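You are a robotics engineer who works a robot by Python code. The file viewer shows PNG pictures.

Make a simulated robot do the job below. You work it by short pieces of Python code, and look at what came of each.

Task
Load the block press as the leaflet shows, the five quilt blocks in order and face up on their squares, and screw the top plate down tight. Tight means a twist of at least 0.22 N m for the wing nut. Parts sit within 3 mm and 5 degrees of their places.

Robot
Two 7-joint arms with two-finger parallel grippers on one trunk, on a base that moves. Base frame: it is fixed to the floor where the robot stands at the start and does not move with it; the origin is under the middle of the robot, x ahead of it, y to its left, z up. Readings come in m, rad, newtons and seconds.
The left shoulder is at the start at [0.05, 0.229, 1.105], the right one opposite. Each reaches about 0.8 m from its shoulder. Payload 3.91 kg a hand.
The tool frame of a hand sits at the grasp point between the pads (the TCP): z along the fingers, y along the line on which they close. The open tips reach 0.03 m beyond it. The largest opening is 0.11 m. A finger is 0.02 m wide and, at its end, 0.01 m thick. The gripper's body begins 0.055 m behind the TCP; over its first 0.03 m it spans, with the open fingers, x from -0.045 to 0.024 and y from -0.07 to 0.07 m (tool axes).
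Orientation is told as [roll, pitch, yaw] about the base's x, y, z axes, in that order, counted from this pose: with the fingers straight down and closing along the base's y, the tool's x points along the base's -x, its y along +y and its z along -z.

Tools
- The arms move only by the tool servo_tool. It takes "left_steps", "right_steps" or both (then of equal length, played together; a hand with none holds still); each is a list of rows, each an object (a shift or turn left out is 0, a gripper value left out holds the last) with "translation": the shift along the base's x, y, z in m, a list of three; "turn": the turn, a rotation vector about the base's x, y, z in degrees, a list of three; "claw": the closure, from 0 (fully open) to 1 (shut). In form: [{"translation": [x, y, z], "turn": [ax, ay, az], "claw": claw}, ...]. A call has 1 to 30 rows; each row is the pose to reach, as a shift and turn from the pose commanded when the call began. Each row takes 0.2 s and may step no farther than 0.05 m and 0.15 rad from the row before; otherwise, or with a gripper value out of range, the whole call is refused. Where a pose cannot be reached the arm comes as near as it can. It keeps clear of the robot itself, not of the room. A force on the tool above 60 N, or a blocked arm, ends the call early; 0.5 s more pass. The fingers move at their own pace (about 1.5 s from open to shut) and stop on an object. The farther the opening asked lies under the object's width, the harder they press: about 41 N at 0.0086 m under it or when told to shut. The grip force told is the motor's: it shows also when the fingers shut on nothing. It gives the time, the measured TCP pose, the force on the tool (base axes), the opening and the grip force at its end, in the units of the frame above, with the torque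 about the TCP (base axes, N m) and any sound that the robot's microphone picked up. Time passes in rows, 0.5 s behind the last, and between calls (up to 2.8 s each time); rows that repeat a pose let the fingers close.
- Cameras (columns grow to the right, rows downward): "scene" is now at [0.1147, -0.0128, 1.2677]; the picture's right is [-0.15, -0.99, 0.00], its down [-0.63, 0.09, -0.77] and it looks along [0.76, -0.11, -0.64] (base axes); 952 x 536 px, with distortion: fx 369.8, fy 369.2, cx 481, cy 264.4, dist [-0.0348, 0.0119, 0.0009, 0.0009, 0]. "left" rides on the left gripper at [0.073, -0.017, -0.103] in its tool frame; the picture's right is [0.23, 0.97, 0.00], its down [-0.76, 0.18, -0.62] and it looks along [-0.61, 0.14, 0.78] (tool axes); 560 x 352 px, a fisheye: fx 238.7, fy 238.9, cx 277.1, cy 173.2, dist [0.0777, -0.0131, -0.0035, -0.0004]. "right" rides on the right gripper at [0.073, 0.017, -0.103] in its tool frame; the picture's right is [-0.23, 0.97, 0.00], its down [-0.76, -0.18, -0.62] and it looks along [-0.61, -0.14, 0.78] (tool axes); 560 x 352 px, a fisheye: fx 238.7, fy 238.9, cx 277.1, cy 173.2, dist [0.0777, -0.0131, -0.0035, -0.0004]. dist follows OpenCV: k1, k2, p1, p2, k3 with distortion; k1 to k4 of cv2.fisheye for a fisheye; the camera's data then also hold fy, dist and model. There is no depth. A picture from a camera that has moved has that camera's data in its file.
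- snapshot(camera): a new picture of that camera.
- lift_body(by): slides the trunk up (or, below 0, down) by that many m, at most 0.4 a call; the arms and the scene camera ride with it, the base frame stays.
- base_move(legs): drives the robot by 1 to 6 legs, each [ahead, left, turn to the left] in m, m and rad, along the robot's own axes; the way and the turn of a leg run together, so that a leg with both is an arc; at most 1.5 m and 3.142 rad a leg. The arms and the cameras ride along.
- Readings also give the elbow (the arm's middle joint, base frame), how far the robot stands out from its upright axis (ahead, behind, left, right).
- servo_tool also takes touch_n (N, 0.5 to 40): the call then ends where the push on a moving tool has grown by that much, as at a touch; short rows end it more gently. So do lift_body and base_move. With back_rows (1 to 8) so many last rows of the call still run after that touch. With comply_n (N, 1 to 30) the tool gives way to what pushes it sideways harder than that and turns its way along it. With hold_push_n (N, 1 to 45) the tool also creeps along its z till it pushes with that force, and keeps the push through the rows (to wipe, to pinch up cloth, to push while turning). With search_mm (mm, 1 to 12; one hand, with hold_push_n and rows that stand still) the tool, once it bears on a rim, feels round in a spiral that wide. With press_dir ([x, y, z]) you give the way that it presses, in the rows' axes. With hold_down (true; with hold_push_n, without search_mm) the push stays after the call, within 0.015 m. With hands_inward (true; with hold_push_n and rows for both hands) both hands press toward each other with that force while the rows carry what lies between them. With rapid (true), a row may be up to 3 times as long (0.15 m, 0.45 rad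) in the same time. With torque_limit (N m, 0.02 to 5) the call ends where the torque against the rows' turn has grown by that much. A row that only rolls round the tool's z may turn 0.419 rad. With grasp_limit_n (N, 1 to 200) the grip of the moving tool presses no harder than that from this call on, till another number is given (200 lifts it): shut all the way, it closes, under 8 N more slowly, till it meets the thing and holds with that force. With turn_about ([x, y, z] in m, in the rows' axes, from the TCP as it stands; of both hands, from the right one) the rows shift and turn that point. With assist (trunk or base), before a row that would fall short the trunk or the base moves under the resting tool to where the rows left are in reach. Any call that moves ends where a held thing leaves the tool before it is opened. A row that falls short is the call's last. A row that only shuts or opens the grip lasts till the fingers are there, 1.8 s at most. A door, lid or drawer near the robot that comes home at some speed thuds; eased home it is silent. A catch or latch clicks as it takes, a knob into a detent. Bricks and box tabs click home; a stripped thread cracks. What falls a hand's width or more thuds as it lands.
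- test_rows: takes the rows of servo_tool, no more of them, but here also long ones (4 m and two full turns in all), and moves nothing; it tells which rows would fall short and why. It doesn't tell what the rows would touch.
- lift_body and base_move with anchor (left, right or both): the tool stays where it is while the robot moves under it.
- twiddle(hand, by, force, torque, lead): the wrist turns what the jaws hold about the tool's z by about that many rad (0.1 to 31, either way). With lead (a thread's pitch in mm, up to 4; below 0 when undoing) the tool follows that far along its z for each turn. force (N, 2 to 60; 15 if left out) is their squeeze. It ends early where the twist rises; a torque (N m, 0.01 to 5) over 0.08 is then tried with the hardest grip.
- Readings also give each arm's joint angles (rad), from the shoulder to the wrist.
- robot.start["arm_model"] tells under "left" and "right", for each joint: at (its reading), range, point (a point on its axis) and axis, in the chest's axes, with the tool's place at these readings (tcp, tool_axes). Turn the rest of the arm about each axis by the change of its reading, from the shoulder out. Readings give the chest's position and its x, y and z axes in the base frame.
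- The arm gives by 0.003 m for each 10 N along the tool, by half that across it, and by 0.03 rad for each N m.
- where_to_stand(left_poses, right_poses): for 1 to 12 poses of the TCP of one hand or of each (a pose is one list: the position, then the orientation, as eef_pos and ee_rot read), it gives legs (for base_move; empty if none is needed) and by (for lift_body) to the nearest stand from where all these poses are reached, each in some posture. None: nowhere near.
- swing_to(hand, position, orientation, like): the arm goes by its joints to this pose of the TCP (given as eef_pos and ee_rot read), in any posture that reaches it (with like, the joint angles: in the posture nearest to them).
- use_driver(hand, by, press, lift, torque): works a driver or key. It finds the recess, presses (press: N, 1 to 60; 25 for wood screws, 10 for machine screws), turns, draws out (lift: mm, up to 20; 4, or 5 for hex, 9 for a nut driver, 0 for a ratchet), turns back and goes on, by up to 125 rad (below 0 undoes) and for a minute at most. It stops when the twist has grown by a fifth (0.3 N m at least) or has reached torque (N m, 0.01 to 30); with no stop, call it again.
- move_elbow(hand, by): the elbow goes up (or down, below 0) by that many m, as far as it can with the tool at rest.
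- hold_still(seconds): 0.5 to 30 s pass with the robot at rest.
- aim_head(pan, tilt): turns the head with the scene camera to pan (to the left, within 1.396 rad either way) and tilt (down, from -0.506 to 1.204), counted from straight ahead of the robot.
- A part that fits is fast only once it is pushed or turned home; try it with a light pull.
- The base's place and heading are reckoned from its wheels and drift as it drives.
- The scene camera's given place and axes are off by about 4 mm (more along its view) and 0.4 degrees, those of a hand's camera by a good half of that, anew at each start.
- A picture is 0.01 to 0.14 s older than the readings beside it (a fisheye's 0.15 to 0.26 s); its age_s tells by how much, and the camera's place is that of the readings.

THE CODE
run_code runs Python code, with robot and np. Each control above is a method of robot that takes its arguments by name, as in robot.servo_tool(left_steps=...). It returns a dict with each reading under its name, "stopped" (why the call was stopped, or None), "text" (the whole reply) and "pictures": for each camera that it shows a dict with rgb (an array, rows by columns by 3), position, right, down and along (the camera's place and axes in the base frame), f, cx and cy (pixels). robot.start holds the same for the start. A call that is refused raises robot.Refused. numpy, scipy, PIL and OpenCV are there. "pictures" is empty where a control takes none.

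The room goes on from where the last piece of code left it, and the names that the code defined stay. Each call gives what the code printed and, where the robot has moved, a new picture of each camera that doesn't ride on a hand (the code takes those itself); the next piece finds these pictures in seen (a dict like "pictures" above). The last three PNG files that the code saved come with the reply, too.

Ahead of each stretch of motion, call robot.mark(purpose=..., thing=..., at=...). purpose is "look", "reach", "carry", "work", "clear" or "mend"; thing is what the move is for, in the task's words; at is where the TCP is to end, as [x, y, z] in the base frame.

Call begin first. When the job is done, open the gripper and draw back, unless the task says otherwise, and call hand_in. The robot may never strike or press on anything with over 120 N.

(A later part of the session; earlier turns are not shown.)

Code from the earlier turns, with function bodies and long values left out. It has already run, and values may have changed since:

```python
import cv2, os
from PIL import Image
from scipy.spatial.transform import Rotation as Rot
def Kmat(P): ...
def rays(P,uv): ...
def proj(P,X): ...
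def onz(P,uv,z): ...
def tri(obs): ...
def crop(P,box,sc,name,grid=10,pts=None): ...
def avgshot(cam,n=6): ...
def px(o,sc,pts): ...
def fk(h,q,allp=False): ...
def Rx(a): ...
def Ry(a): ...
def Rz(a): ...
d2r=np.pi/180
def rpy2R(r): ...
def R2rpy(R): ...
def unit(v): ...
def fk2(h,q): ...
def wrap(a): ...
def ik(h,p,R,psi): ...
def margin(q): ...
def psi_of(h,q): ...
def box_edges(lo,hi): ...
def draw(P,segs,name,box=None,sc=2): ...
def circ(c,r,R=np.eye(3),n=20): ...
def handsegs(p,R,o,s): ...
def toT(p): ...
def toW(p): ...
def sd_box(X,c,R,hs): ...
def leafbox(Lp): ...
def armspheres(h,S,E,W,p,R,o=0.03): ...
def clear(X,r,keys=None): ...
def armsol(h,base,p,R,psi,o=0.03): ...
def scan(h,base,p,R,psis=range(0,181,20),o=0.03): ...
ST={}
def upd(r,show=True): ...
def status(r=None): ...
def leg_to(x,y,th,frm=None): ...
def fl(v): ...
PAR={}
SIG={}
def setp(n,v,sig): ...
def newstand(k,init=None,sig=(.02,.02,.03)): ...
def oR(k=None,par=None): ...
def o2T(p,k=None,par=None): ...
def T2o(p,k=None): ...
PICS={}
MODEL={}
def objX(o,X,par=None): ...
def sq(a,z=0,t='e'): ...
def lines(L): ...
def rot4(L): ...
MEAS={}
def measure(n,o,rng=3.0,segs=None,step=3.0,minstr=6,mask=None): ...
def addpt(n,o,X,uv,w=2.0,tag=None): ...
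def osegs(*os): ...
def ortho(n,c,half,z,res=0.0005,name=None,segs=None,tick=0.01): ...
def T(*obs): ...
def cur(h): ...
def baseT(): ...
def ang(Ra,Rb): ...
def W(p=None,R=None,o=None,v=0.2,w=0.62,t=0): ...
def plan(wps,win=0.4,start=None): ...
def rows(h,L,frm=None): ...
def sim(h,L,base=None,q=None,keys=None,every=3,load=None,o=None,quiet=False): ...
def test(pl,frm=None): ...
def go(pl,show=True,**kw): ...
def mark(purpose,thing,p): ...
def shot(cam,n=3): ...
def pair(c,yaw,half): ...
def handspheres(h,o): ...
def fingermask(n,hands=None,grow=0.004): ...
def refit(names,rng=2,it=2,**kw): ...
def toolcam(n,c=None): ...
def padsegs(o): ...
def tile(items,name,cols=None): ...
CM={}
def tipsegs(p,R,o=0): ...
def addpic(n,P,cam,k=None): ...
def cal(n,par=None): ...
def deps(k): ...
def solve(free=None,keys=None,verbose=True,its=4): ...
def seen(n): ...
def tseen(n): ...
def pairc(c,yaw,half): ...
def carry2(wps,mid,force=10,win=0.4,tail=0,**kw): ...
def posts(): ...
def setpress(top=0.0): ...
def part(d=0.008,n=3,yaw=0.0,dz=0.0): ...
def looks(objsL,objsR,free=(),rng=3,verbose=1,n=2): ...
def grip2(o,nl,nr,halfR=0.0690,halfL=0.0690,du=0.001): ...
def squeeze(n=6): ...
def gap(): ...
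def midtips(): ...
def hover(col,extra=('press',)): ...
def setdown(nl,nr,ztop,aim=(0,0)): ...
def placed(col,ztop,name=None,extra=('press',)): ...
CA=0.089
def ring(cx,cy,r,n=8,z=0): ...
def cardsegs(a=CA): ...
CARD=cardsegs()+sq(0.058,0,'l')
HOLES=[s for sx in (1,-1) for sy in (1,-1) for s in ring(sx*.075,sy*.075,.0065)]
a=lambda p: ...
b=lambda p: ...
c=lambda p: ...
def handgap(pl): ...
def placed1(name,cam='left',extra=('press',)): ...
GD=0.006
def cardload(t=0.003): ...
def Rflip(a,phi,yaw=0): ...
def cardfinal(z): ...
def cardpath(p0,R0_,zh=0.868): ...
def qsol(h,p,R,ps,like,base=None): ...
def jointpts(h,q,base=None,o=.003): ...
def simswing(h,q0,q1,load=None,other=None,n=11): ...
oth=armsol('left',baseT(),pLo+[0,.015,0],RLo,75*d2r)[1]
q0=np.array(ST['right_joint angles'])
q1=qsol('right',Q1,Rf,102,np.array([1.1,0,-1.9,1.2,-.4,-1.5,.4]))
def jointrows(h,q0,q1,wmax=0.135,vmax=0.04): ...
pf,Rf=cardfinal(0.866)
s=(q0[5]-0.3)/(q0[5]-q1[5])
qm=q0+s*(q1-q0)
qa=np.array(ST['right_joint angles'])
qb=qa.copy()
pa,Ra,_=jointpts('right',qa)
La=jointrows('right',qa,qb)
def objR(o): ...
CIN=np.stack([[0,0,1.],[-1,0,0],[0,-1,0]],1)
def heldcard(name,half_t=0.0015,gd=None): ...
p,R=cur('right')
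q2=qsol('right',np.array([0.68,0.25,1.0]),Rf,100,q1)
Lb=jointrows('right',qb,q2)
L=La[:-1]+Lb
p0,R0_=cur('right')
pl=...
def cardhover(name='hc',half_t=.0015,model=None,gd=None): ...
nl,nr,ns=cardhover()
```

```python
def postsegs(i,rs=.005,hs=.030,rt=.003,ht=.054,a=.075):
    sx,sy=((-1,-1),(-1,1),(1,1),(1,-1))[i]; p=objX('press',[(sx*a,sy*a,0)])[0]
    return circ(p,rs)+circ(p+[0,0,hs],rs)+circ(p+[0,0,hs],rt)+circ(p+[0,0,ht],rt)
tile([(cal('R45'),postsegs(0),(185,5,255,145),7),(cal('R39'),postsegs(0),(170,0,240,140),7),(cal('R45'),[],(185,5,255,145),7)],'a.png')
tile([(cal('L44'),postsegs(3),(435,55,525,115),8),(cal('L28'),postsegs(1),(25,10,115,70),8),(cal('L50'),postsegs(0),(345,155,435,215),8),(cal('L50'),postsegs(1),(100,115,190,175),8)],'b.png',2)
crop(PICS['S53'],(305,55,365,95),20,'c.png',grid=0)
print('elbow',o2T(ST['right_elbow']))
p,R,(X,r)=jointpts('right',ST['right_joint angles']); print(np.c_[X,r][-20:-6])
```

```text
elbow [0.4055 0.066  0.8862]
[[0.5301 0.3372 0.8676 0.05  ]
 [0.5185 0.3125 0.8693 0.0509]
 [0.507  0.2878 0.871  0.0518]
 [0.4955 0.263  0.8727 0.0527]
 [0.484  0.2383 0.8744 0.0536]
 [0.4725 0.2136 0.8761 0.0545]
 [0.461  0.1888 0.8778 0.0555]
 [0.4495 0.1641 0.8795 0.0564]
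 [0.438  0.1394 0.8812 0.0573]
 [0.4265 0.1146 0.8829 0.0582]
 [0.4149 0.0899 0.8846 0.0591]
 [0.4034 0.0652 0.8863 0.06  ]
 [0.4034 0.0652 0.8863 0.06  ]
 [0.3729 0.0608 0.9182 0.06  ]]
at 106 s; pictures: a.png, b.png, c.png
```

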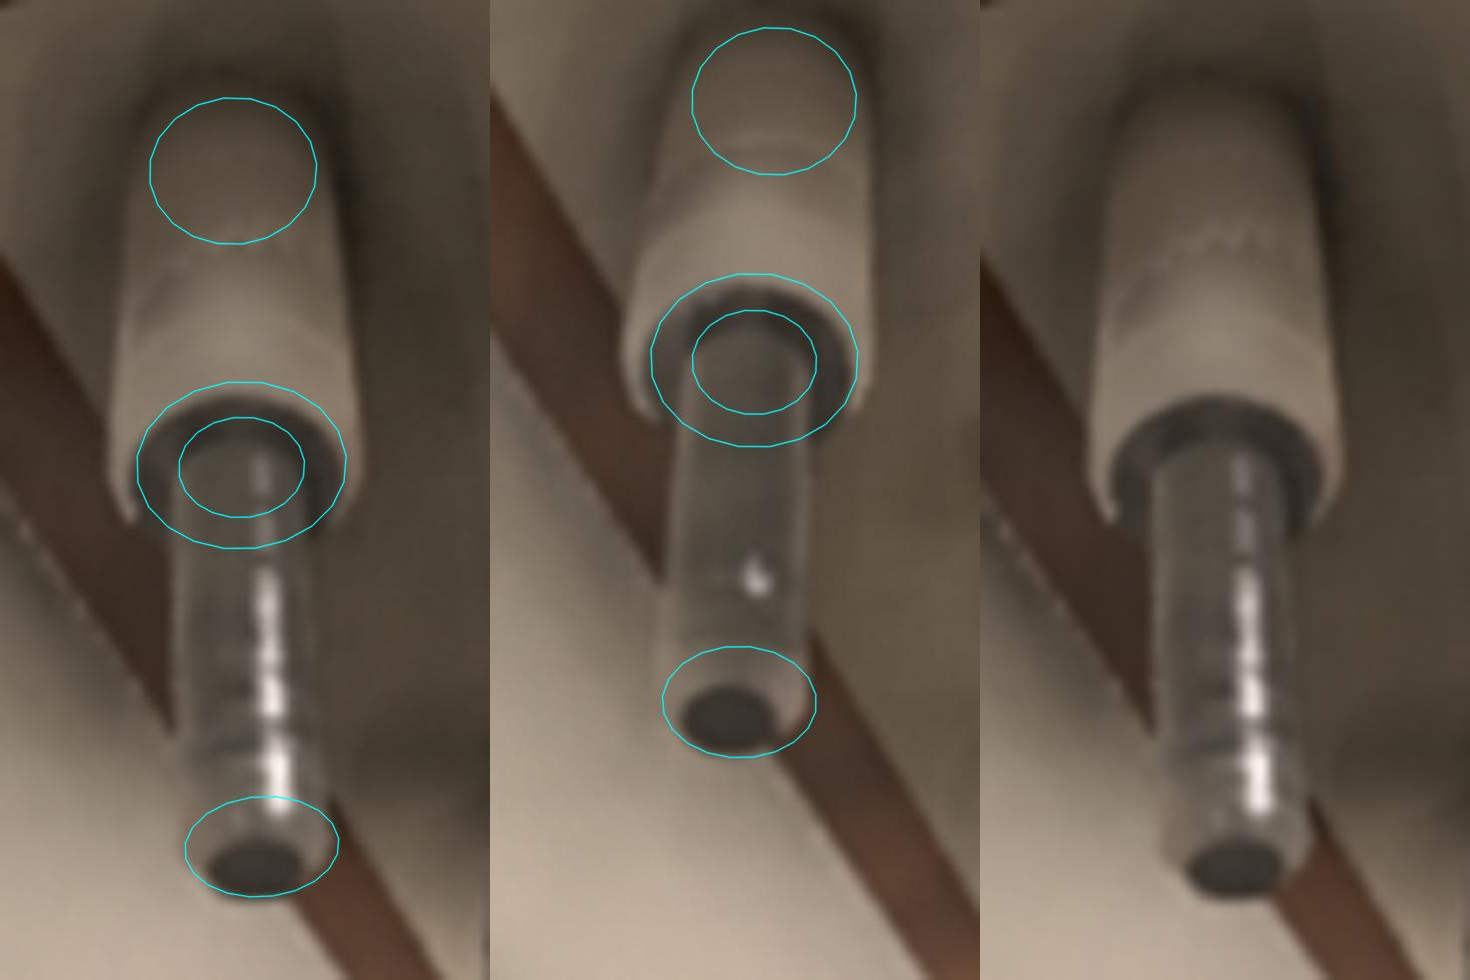

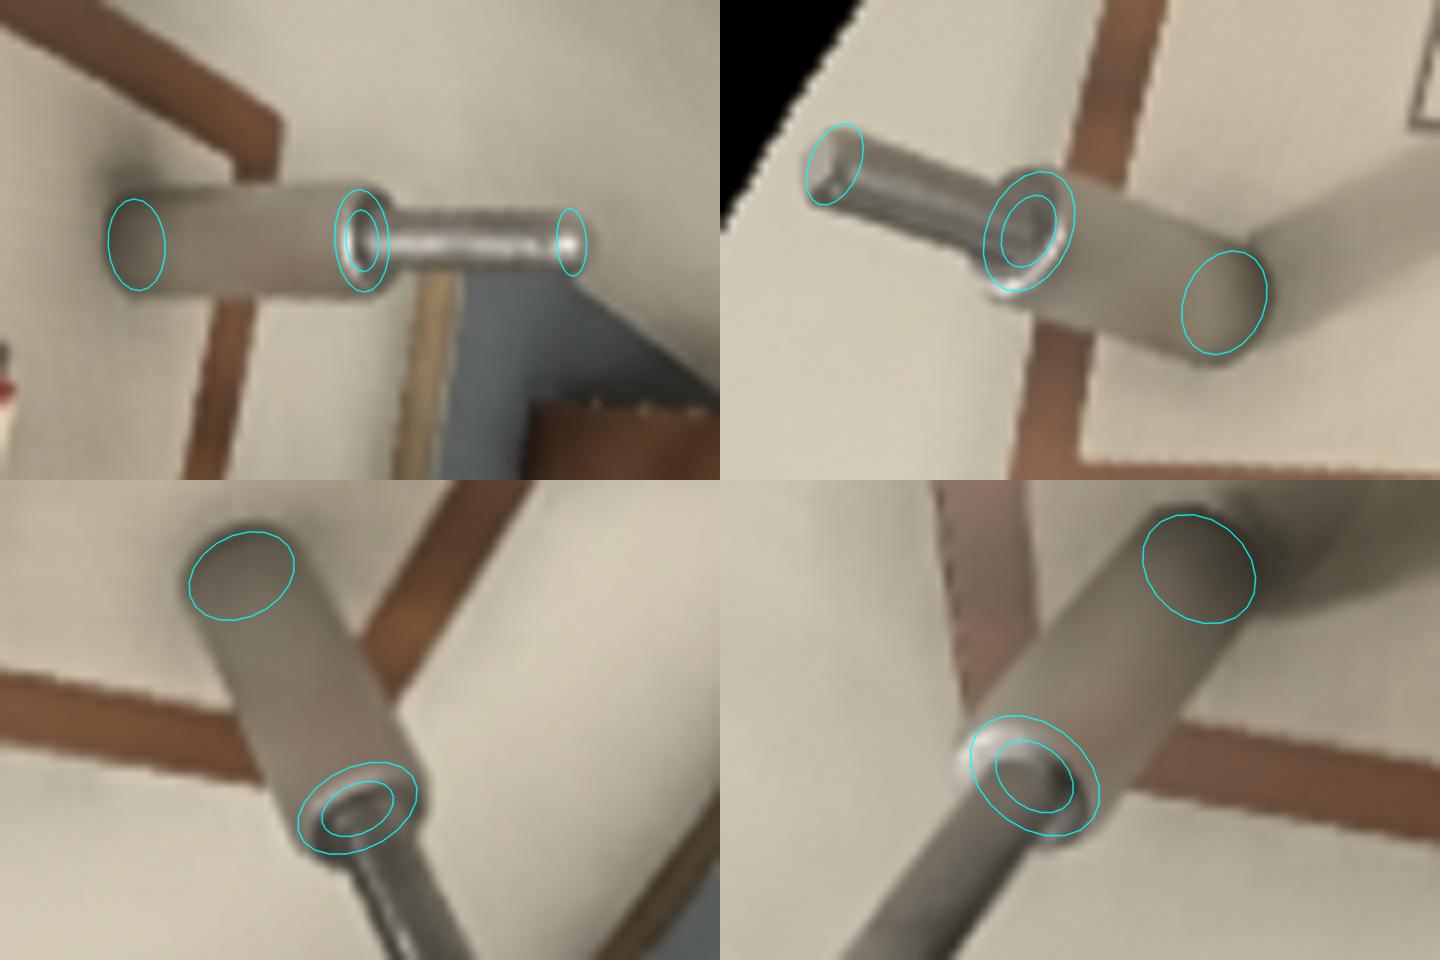

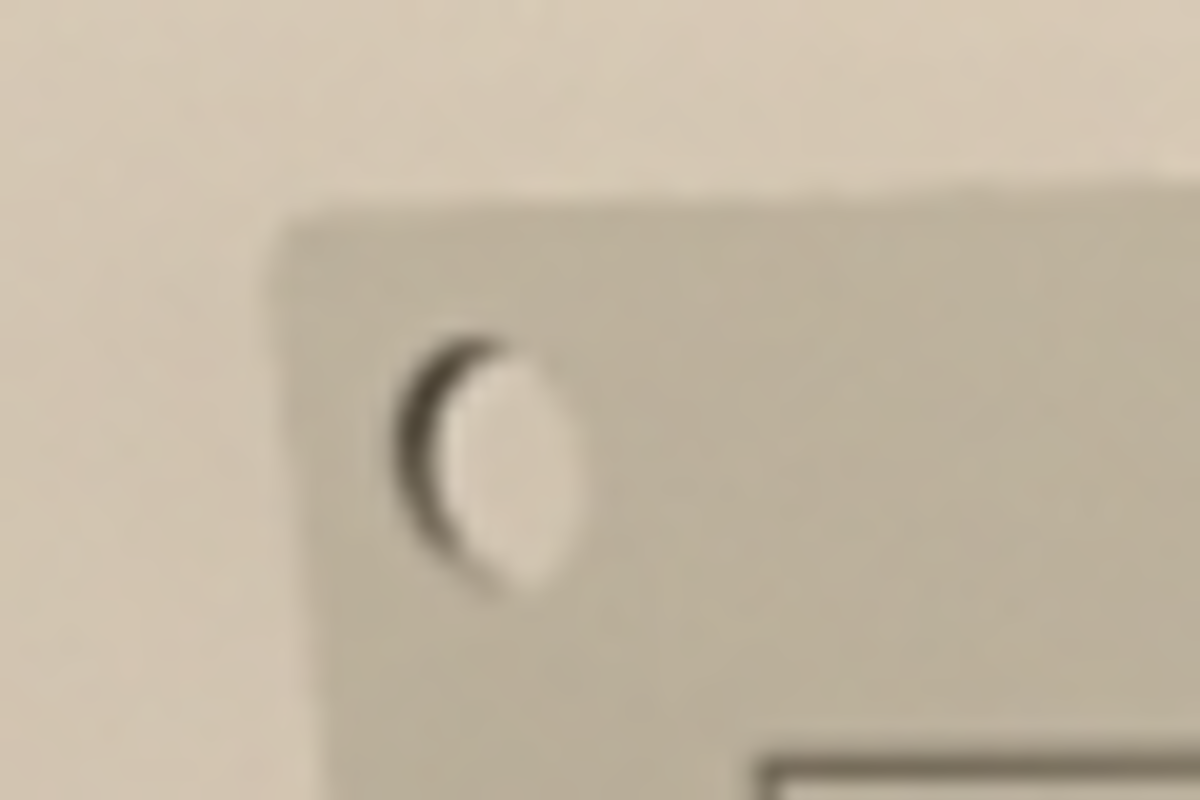

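```python
for h,pts in (('right',[(439,180),(117,230)]),('left',[(111,183.5),(439,233)])):
    Pt=toolcam('R0' if h=='right' else 'L2',CM[h]); print(h,'rail corners',onz(Pt,pts,-0.055),onz(Pt,pts,-0.057))
# hole radius in the left picture
Pl=cal(nl); Hc=PAR['hc']
for sx,sy in ((1,1),(-1,1)):
    c=objX('hc',[(sx*.075,sy*.075,0)])[0]; im=ortho(nl,c,0.018,c[2],0.00005,tick=0)
    for r in (.0065,.007): cv2.circle(im,(360,360),int(r/.00005),(0,255,255) if r<.0066 else (255,0,0),1)
    globals()['im%d'%(sx>0)]=im
Image.fromarray(np.hstack([im1,im0])).save('a.png')
tile([(cal('R45'),postsegs(0,.006,.030,.0045,.0315,.075),(185,5,255,145),7),(cal('R39'),postsegs(0,.006,.030,.0045,.0315,.075),(170,0,240,140),7)],'b.png')
print('table z',T(('S0',a((326,1080))),('L2',b((808,200)))))
```

```text
right rail corners [[ 0.0233  0.0535 -0.055 ]
 [ 0.0234 -0.0524 -0.055 ]] [[ 0.0254  0.0519 -0.057 ]
 [ 0.0255 -0.0493 -0.057 ]]
left rail corners [[ 0.0232 -0.0526 -0.055 ]
 [ 0.0236  0.0535 -0.055 ]] [[ 0.0254 -0.0509 -0.057 ]
 [ 0.0258  0.0502 -0.057 ]]
[0.7118 0.2284 0.7811] [array([-0.2,  0.3]), array([-0.3,  0.2])]
table z [0.7118 0.2284 0.7811]
at 106 s; pictures: a.png, b.png
```

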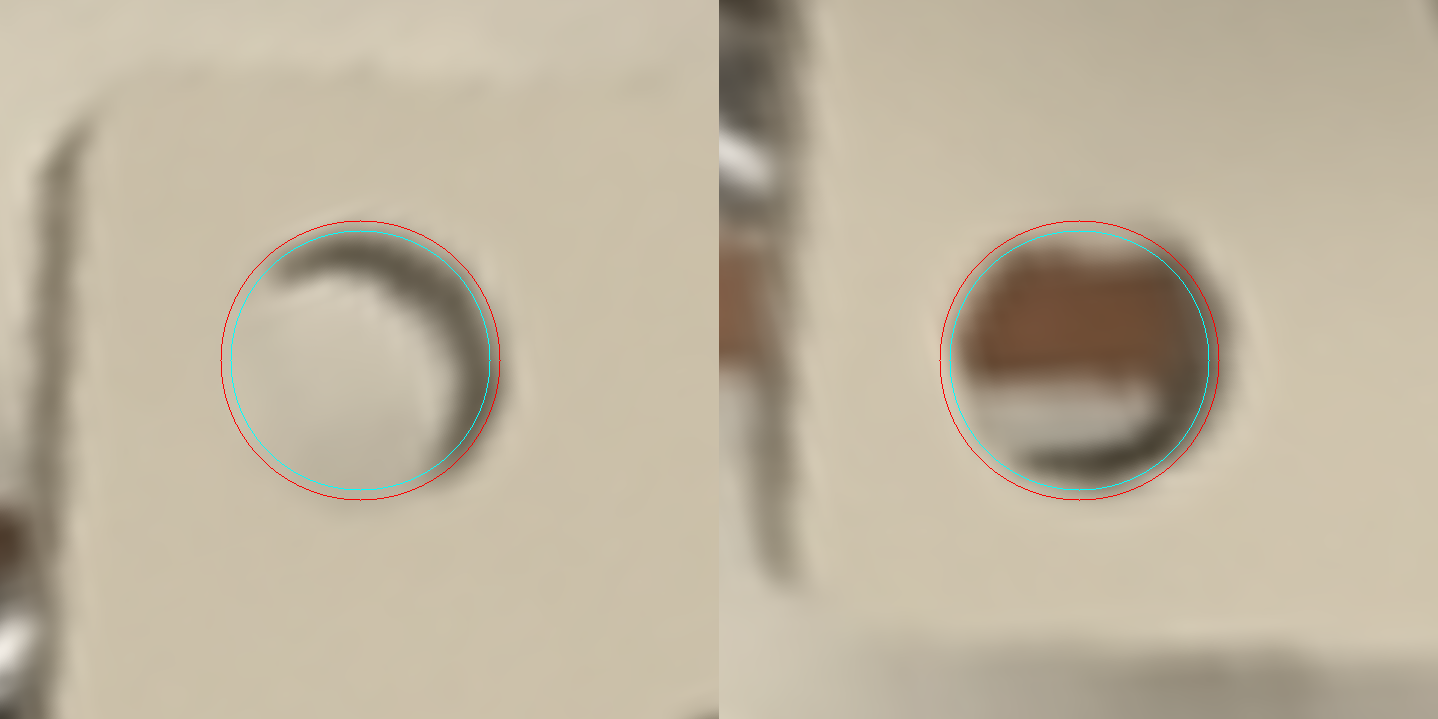

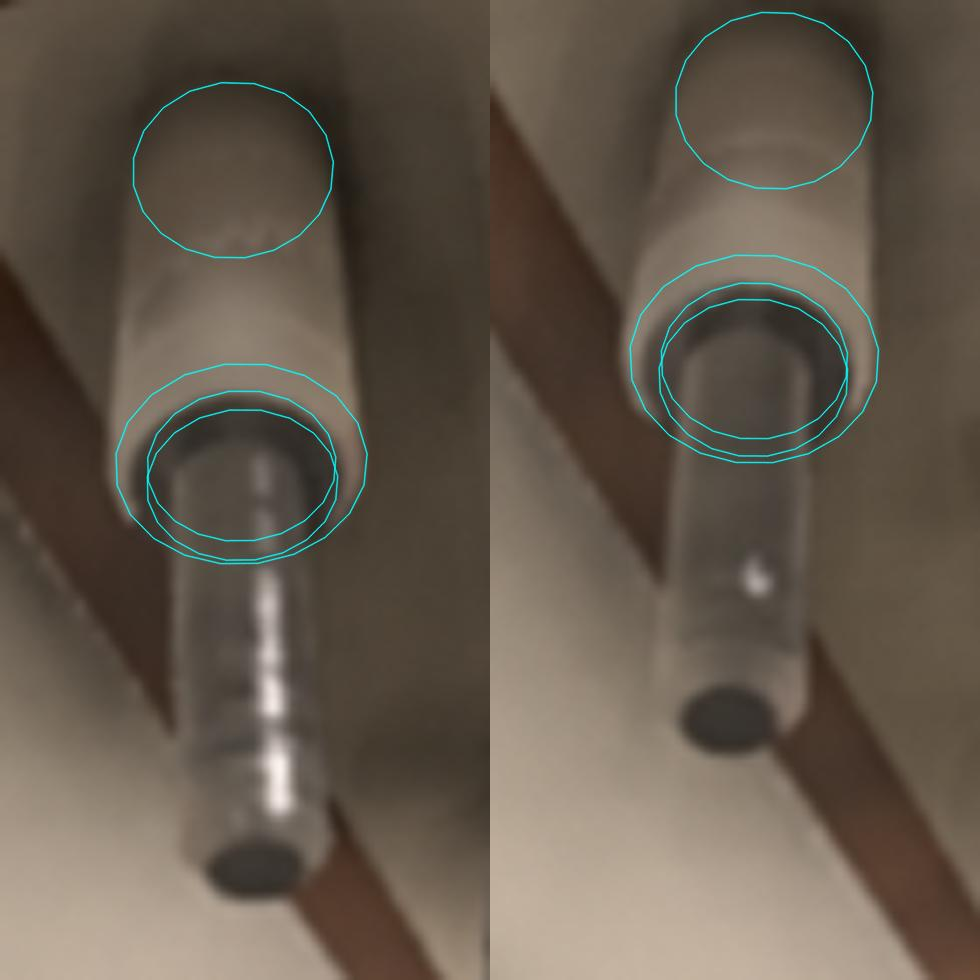

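```python
CARD=cardsegs(0.0897)+sq(0.0573,0,'l'); HOLES=[s for sx in (1,-1) for sy in (1,-1) for s in ring(sx*.075,sy*.075,.0069)]
ZS=0.7977+0.031
def cardto(name,zc,tilt,du=0,dv=0):
    """hand pose that puts the measured held part's top-face centre over the press centre"""
    p,R=cur('right'); PP=PAR['press']; Rc=objR(name); Rt=Rz(PP[3])@Ry(tilt*d2r); M=Rt@Rc.T
    c=np.r_[(PP[:3]+Rz(PP[3])@[du,dv,0])[:2],zc]+Rt@[0,0,.0015]*[1,1,0]
    return c+M@(p-PAR[name][:3]),M@R
p1,R1=cardto('hc',0.858,0); p2_,R2_=cardto('hc',ZS+.002+.003+.075*np.sin(3*d2r),3); print(p1,p2_)
mark('carry','first card',p2_)
pl=plan({'right':[W(p1,R1,v=.02),W(p2_,R2_,v=.02),W(t=.2)]},win=.2)
go(pl,touch_n=2.5)
def holeviews(name,nl,ns,t=.003):
    hs=[tuple(objX(name,[s[0],s[1]])) for s in HOLES]; it=[]
    for n,sc,hw in ((nl,12,15),(ns,18,10)):
        for i in (1,2,3,0):
            c=np.round(proj(cal(n),posts()[i]+[0,0,.04])[0]).astype(int); p=posts()[i]
            it.append((cal(n),hs+circ(p+[0,0,.055],.002)+circ(p+[0,0,.031],.006),(c[0]-hw,c[1]-hw,c[0]+hw,c[1]+hw),sc))
    tile(it,'a.png',4)
nl,nr,ns=cardhover(); holeviews('hc',nl,ns)
```

```text
[0.7223 0.3276 0.8579] [0.7225 0.3275 0.8424]
t 107.9 stopped: None base [0.165, 0.2441, -0.107] chest z 1.1096
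  left [0.8278 0.3893 0.9344] [  5.5  25.  172.9] F [0.8, -0.3, -0.5] T [0.01, 0.02, 0.0] open 0.0 grip 31.9 
     q [1.724, 0.627, -1.84, 1.283, -1.593, 1.028, 0.66] psi 78
  right [0.7546 0.2373 0.8419] [-87.1  -0.2  80.8] F [-0.8, 0.2, -0.4] T [-0.08, -0.07, -0.02] open 0.0035 grip 41.5 
     q [0.724, -0.037, -1.265, 1.22, -0.864, -1.189, 0.035] psi 134
  >> right joints allow a turn about the tool's z of: [2.618, -3.84]
  >> stops so far: 1
hc [ 0.8141  0.3211  0.8382 -0.0399  1.0001  0.0457  0.0013] +- [0.0007 0.0003 0.0005 0.0026]
e_L57 [-0.0001 -0.0008  0.0001 -0.0003 -0.0008 -0.0008] +- [0.0007 0.0005 0.0006 0.0017]
e_S58 [ 0.0004  0.0001 -0.0002 -0.0005  0.0003  0.0005] +- [0.0006 0.0006 0.0006 0.0012]
{}
holes - post tops (mm)
 [[ -0.3  -2.  -13.2]
 [ -0.5  -1.8 -13. ]
 [ -0.4  -1.6 -19.9]
 [ -0.2  -1.9 -20.1]]
at 108 s; pictures: scene, l.png, r.png, a.png
```

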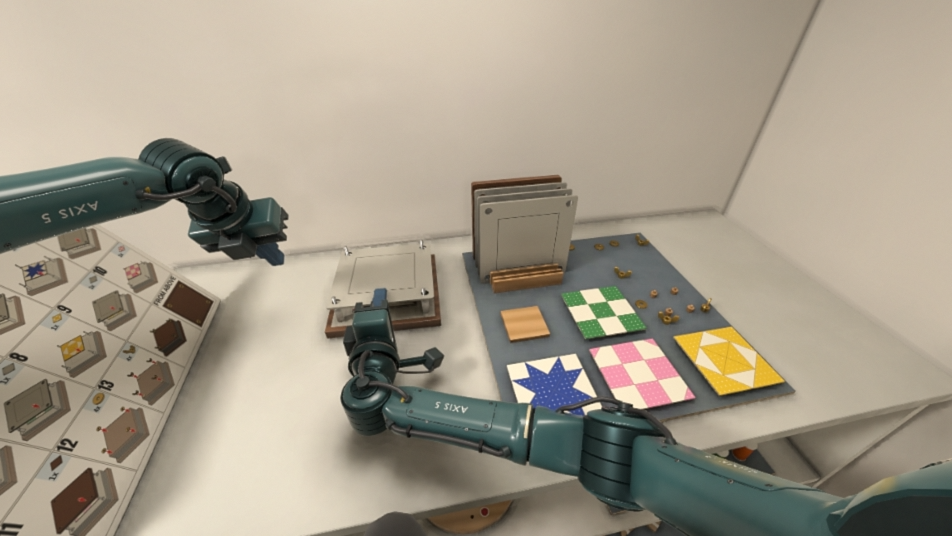

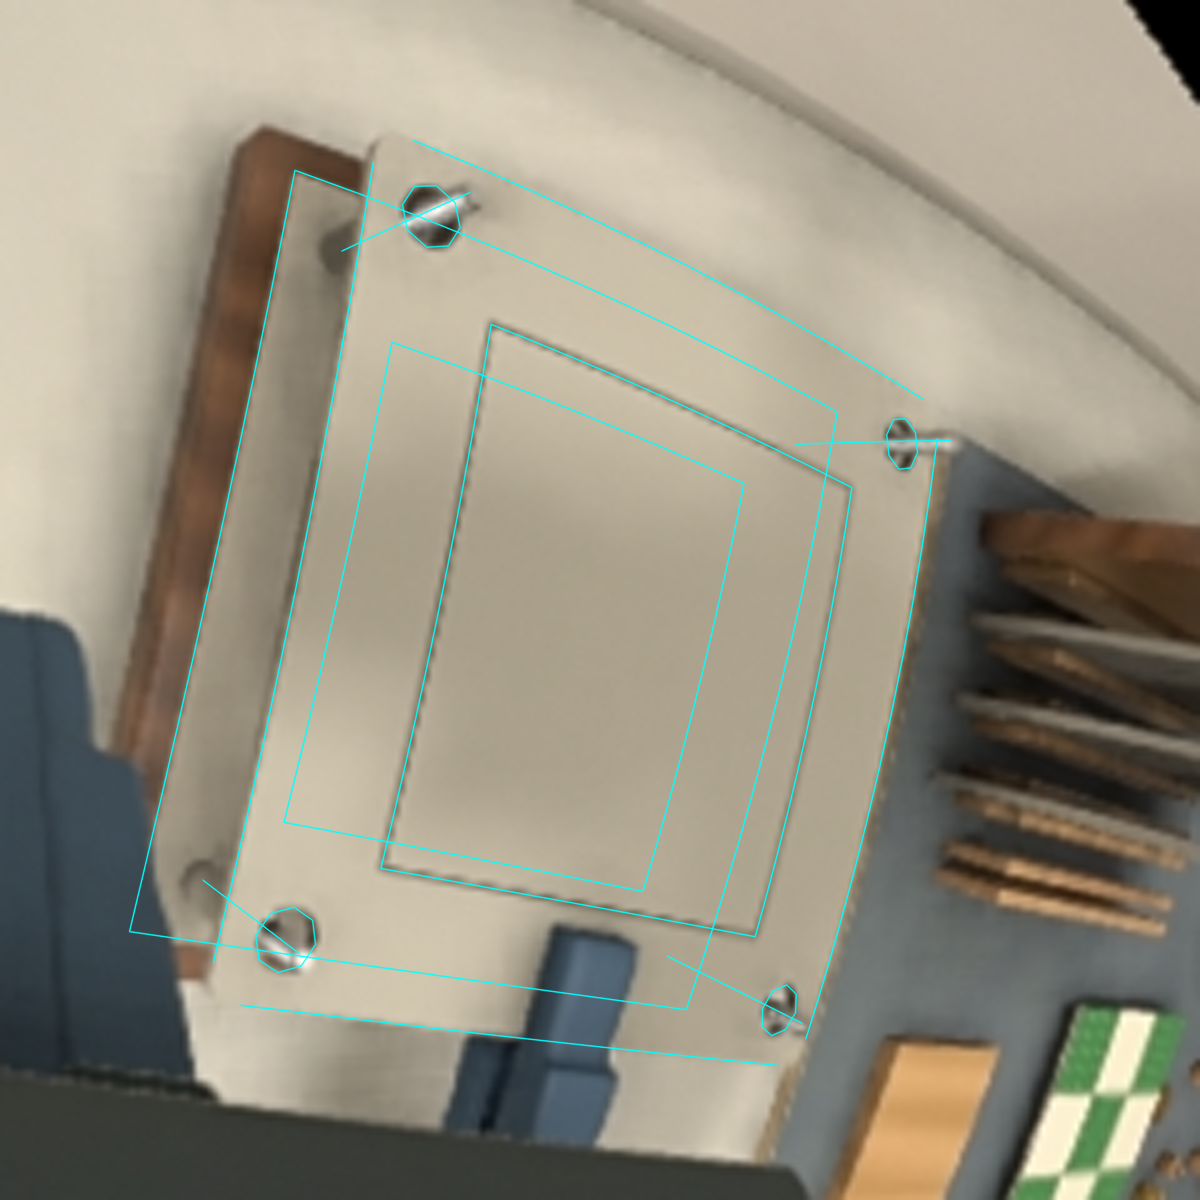

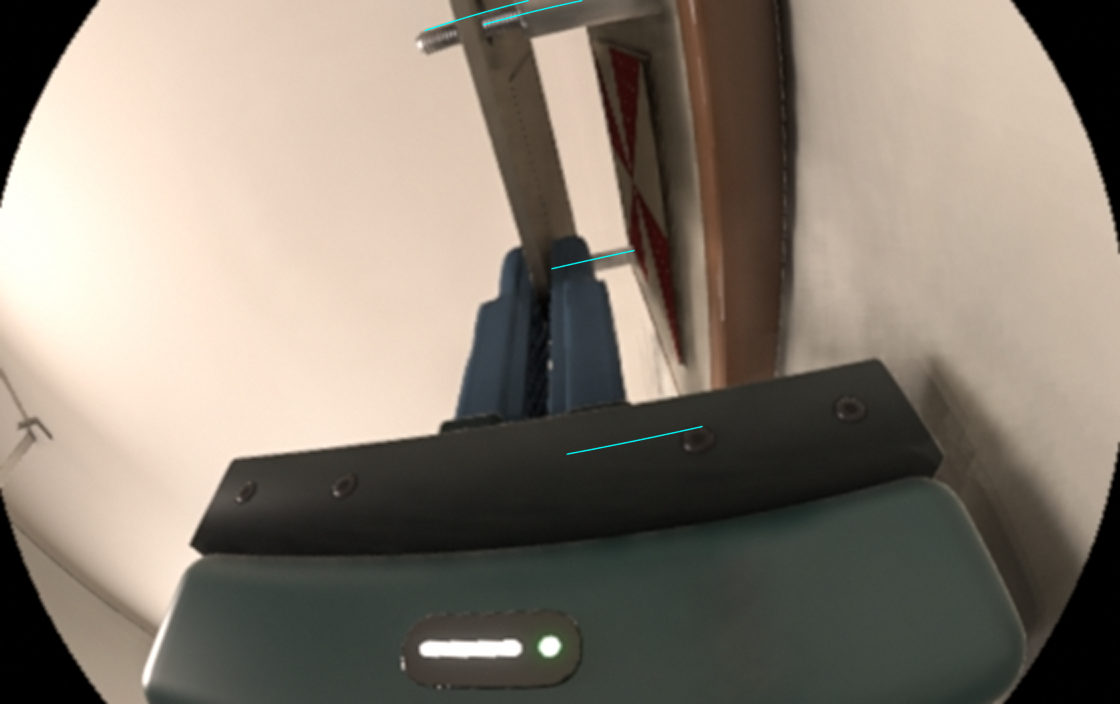

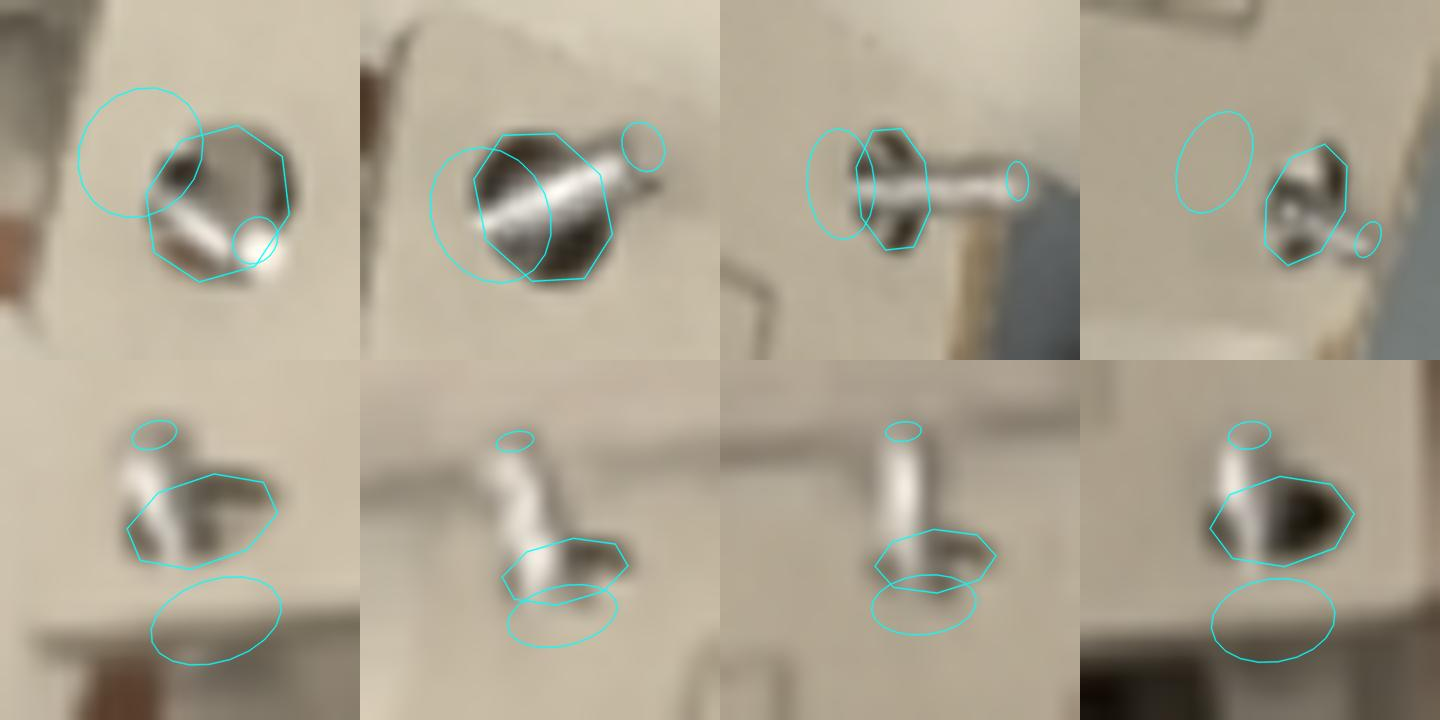

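```python
def nudge(h,d,turn=(0,0,0),n=2,**kw):
    M=oR().T; r={'translation':fl(M@np.array(d)),'turn':fl(M@np.array(turn,float))}
    return upd(robot.servo_tool(**{h+'_steps':[r]*n},**kw),False)
pb=cur('right')[0]
nudge('right',[-.0003,.0018,-.0005]); print('moved',(cur('right')[0]-pb)*1000)
nl,nr,ns=cardhover(); holeviews('hc',nl,ns); os.remove('l.png'); os.remove('r.png')
```

```text
moved [-1.2302  2.6714 -1.5   ]
hc [ 0.8123  0.3215  0.8373 -0.0453  1.      0.0561 -0.0014] +- [0.0007 0.0003 0.0005 0.0026]
e_L60 [-0.0018 -0.0011 -0.0004 -0.0001  0.0016 -0.0016] +- [0.0007 0.0005 0.0006 0.0017]
e_S61 [ 0.0001 -0.0002 -0.0001 -0.0005 -0.0003 -0.0008] +- [0.0006 0.0006 0.0006 0.0012]
{}
holes - post tops (mm)
 [[ -2.5  -1.2 -13.1]
 [ -1.9  -1.  -13.3]
 [ -1.9  -1.6 -21.7]
 [ -2.5  -1.8 -21.5]]
at 108 s; pictures: scene, a.png
```

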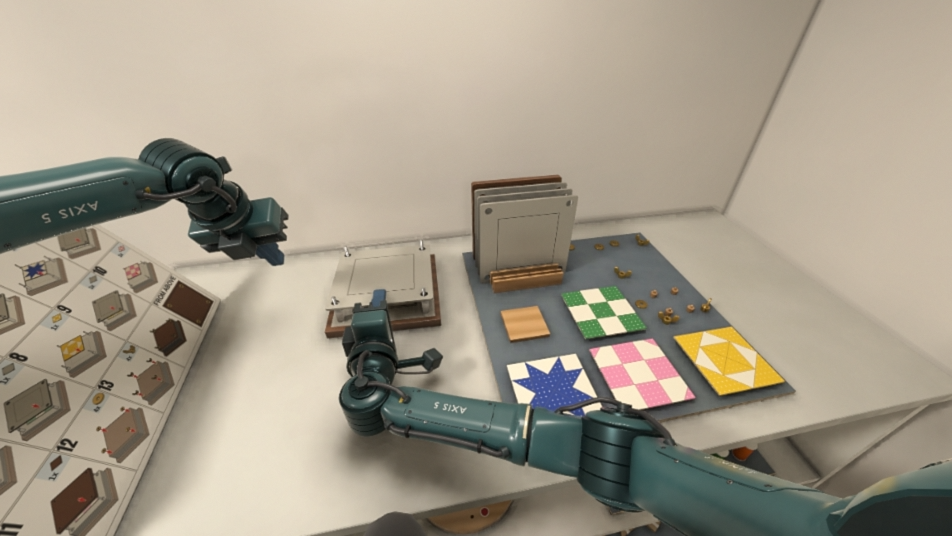

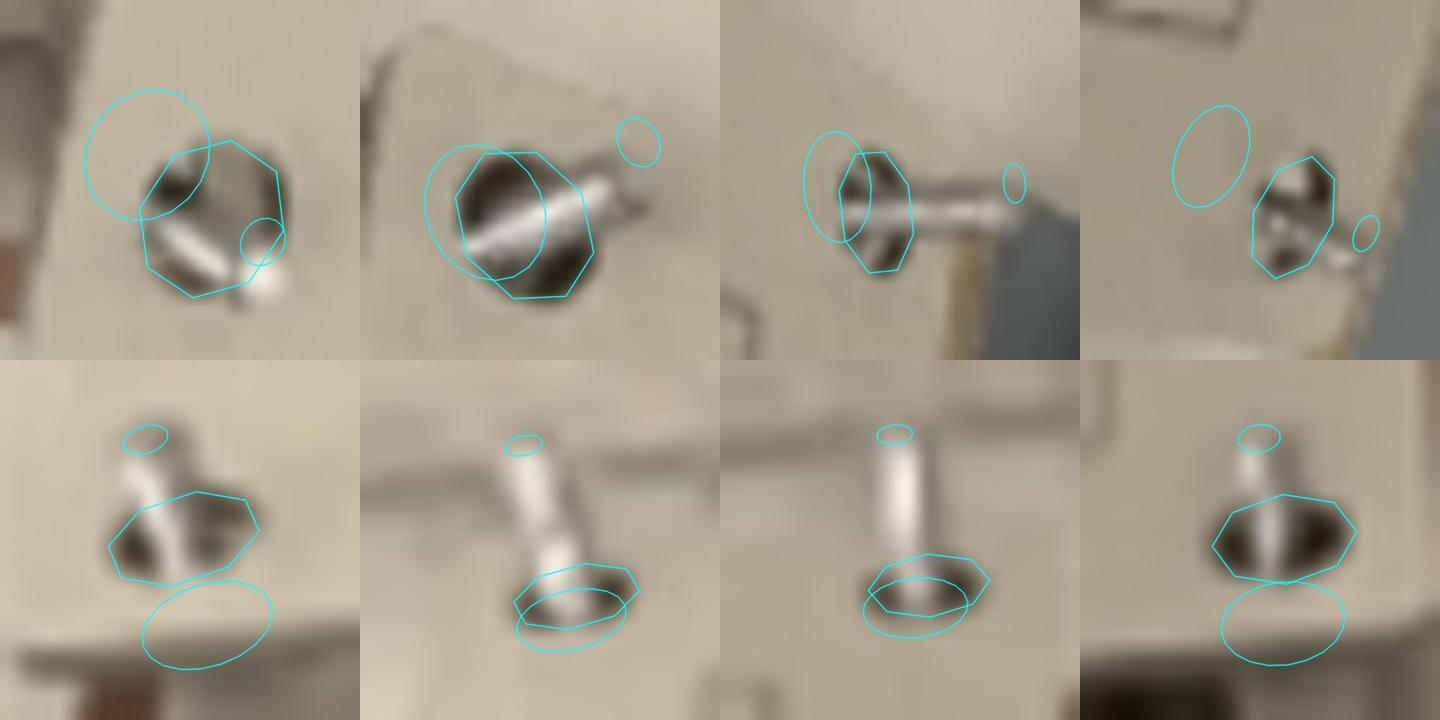

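```python
def shift2d(n,ref,box):
    x0,y0,x1,y1=box; A_=PICS[ref]['rgb'][y0:y1,x0:x1].mean(2); B_=PICS[n]['rgb'][y0:y1,x0:x1].mean(2)
    M=np.eye(2,3,dtype=np.float32); cc,M=cv2.findTransformECC(A_,B_,M,cv2.MOTION_TRANSLATION,(3,60,1e-5),None,3); return M[:,2],round(cc,3)
for n in ('L54','L57','L60'): print(n,PICS[n]['position']-PICS['L52']['position'],PICS[n]['along']-PICS['L52']['along'],shift2d(n,'L52',(20,30,130,170)),shift2d(n,'L52',(478,100,540,160)),shift2d(n,'L52',(312,20,345,60)))
print(PAR['e_L52'])
tile([(cal('L52'),postsegs(2,.006,.030,.003,.055)+postsegs(3,.006,.030,.003,.055)+osegs('press'),(320,15,480,110),9),(cal('L52'),postsegs(0,.006,.030,.003,.055)+postsegs(1,.006,.030,.003,.055)+osegs('press'),(295,160,455,215),9)],'a.png',1)
```

```text
L54 [-0.0001 -0.0004 -0.0005] [-0.0013  0.0011  0.0002] (array([0.455 , 0.8723], dtype=float32), 0.992) (array([6.2752, 1.7031], dtype=float32), 0.924) (array([0.6367, 1.8896], dtype=float32), 0.978)
L57 [-0.0002 -0.0004 -0.0003] [-0.0011  0.001   0.0001] (array([0.5344, 0.8859], dtype=float32), 0.997) (array([-0.8898,  0.3381], dtype=float32), 0.985) (array([0.813 , 2.1442], dtype=float32), 0.927)
L60 [ 0.     -0.0003 -0.0005] [-0.0013  0.001   0.0002] (array([0.4793, 0.8498], dtype=float32), 0.992) (array([-0.9304,  0.2882], dtype=float32), 0.987) (array([0.724 , 2.1288], dtype=float32), 0.926)
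[-0.0016 -0.0012 -0.0019 -0.0017  0.0028  0.0032]
at 108 s; pictures: a.png
```

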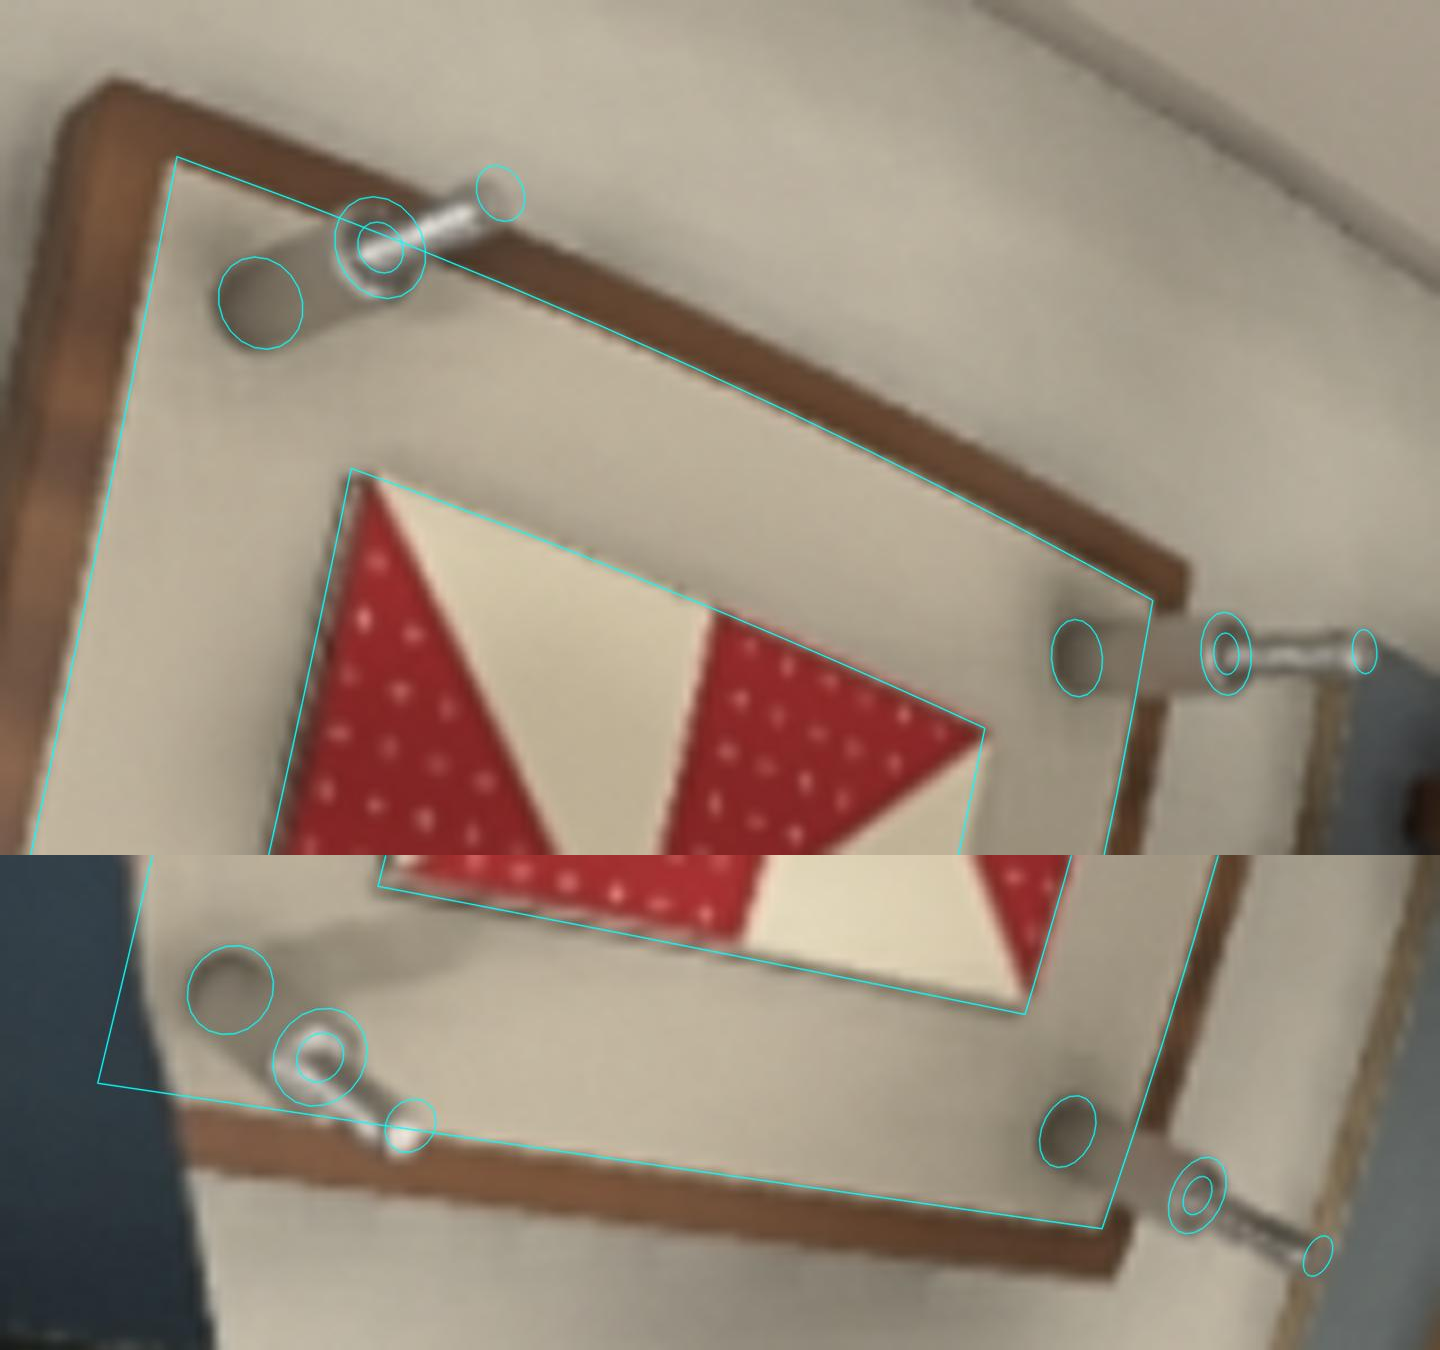

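```python
status()
nl=shot('left',4); ns=shot('scene',4); nr=shot('right',3)
print(nl,ns,nr,cur('right')[0],cur('left')[0])
draw(cal(nl),[],'l.png',(260,0,560,260),4); draw(cal(nr),[],'r.png',None,2); draw(cal(ns),[],'a.png',(250,160,560,400),4)
```

```text
t 108.3 stopped: None base [0.165, 0.2441, -0.107] chest z 1.1095
  left [0.828  0.3894 0.9341] [  5.5  25.  172.9] F [0.3, -0.9, -0.3] T [0.0, 0.02, -0.03] open 0.0 grip 31.6 
     q [1.724, 0.627, -1.84, 1.283, -1.593, 1.028, 0.66] psi 78
  right [0.7537 0.2401 0.8404] [-86.6  -0.3  80.8] F [-0.2, 0.0, -0.7] T [0.05, 0.07, 0.0] open 0.0035 grip 41.1 
     q [0.723, -0.04, -1.264, 1.22, -0.853, -1.19, 0.026] psi 135
  >> right joints allow a turn about the tool's z of: [2.618, -3.84]
  >> stops so far: 1
L63 S64 R65 [0.7209 0.3282 0.8404] [0.7767 0.4853 0.9341]
at 108 s; pictures: l.png, r.png, a.png
```

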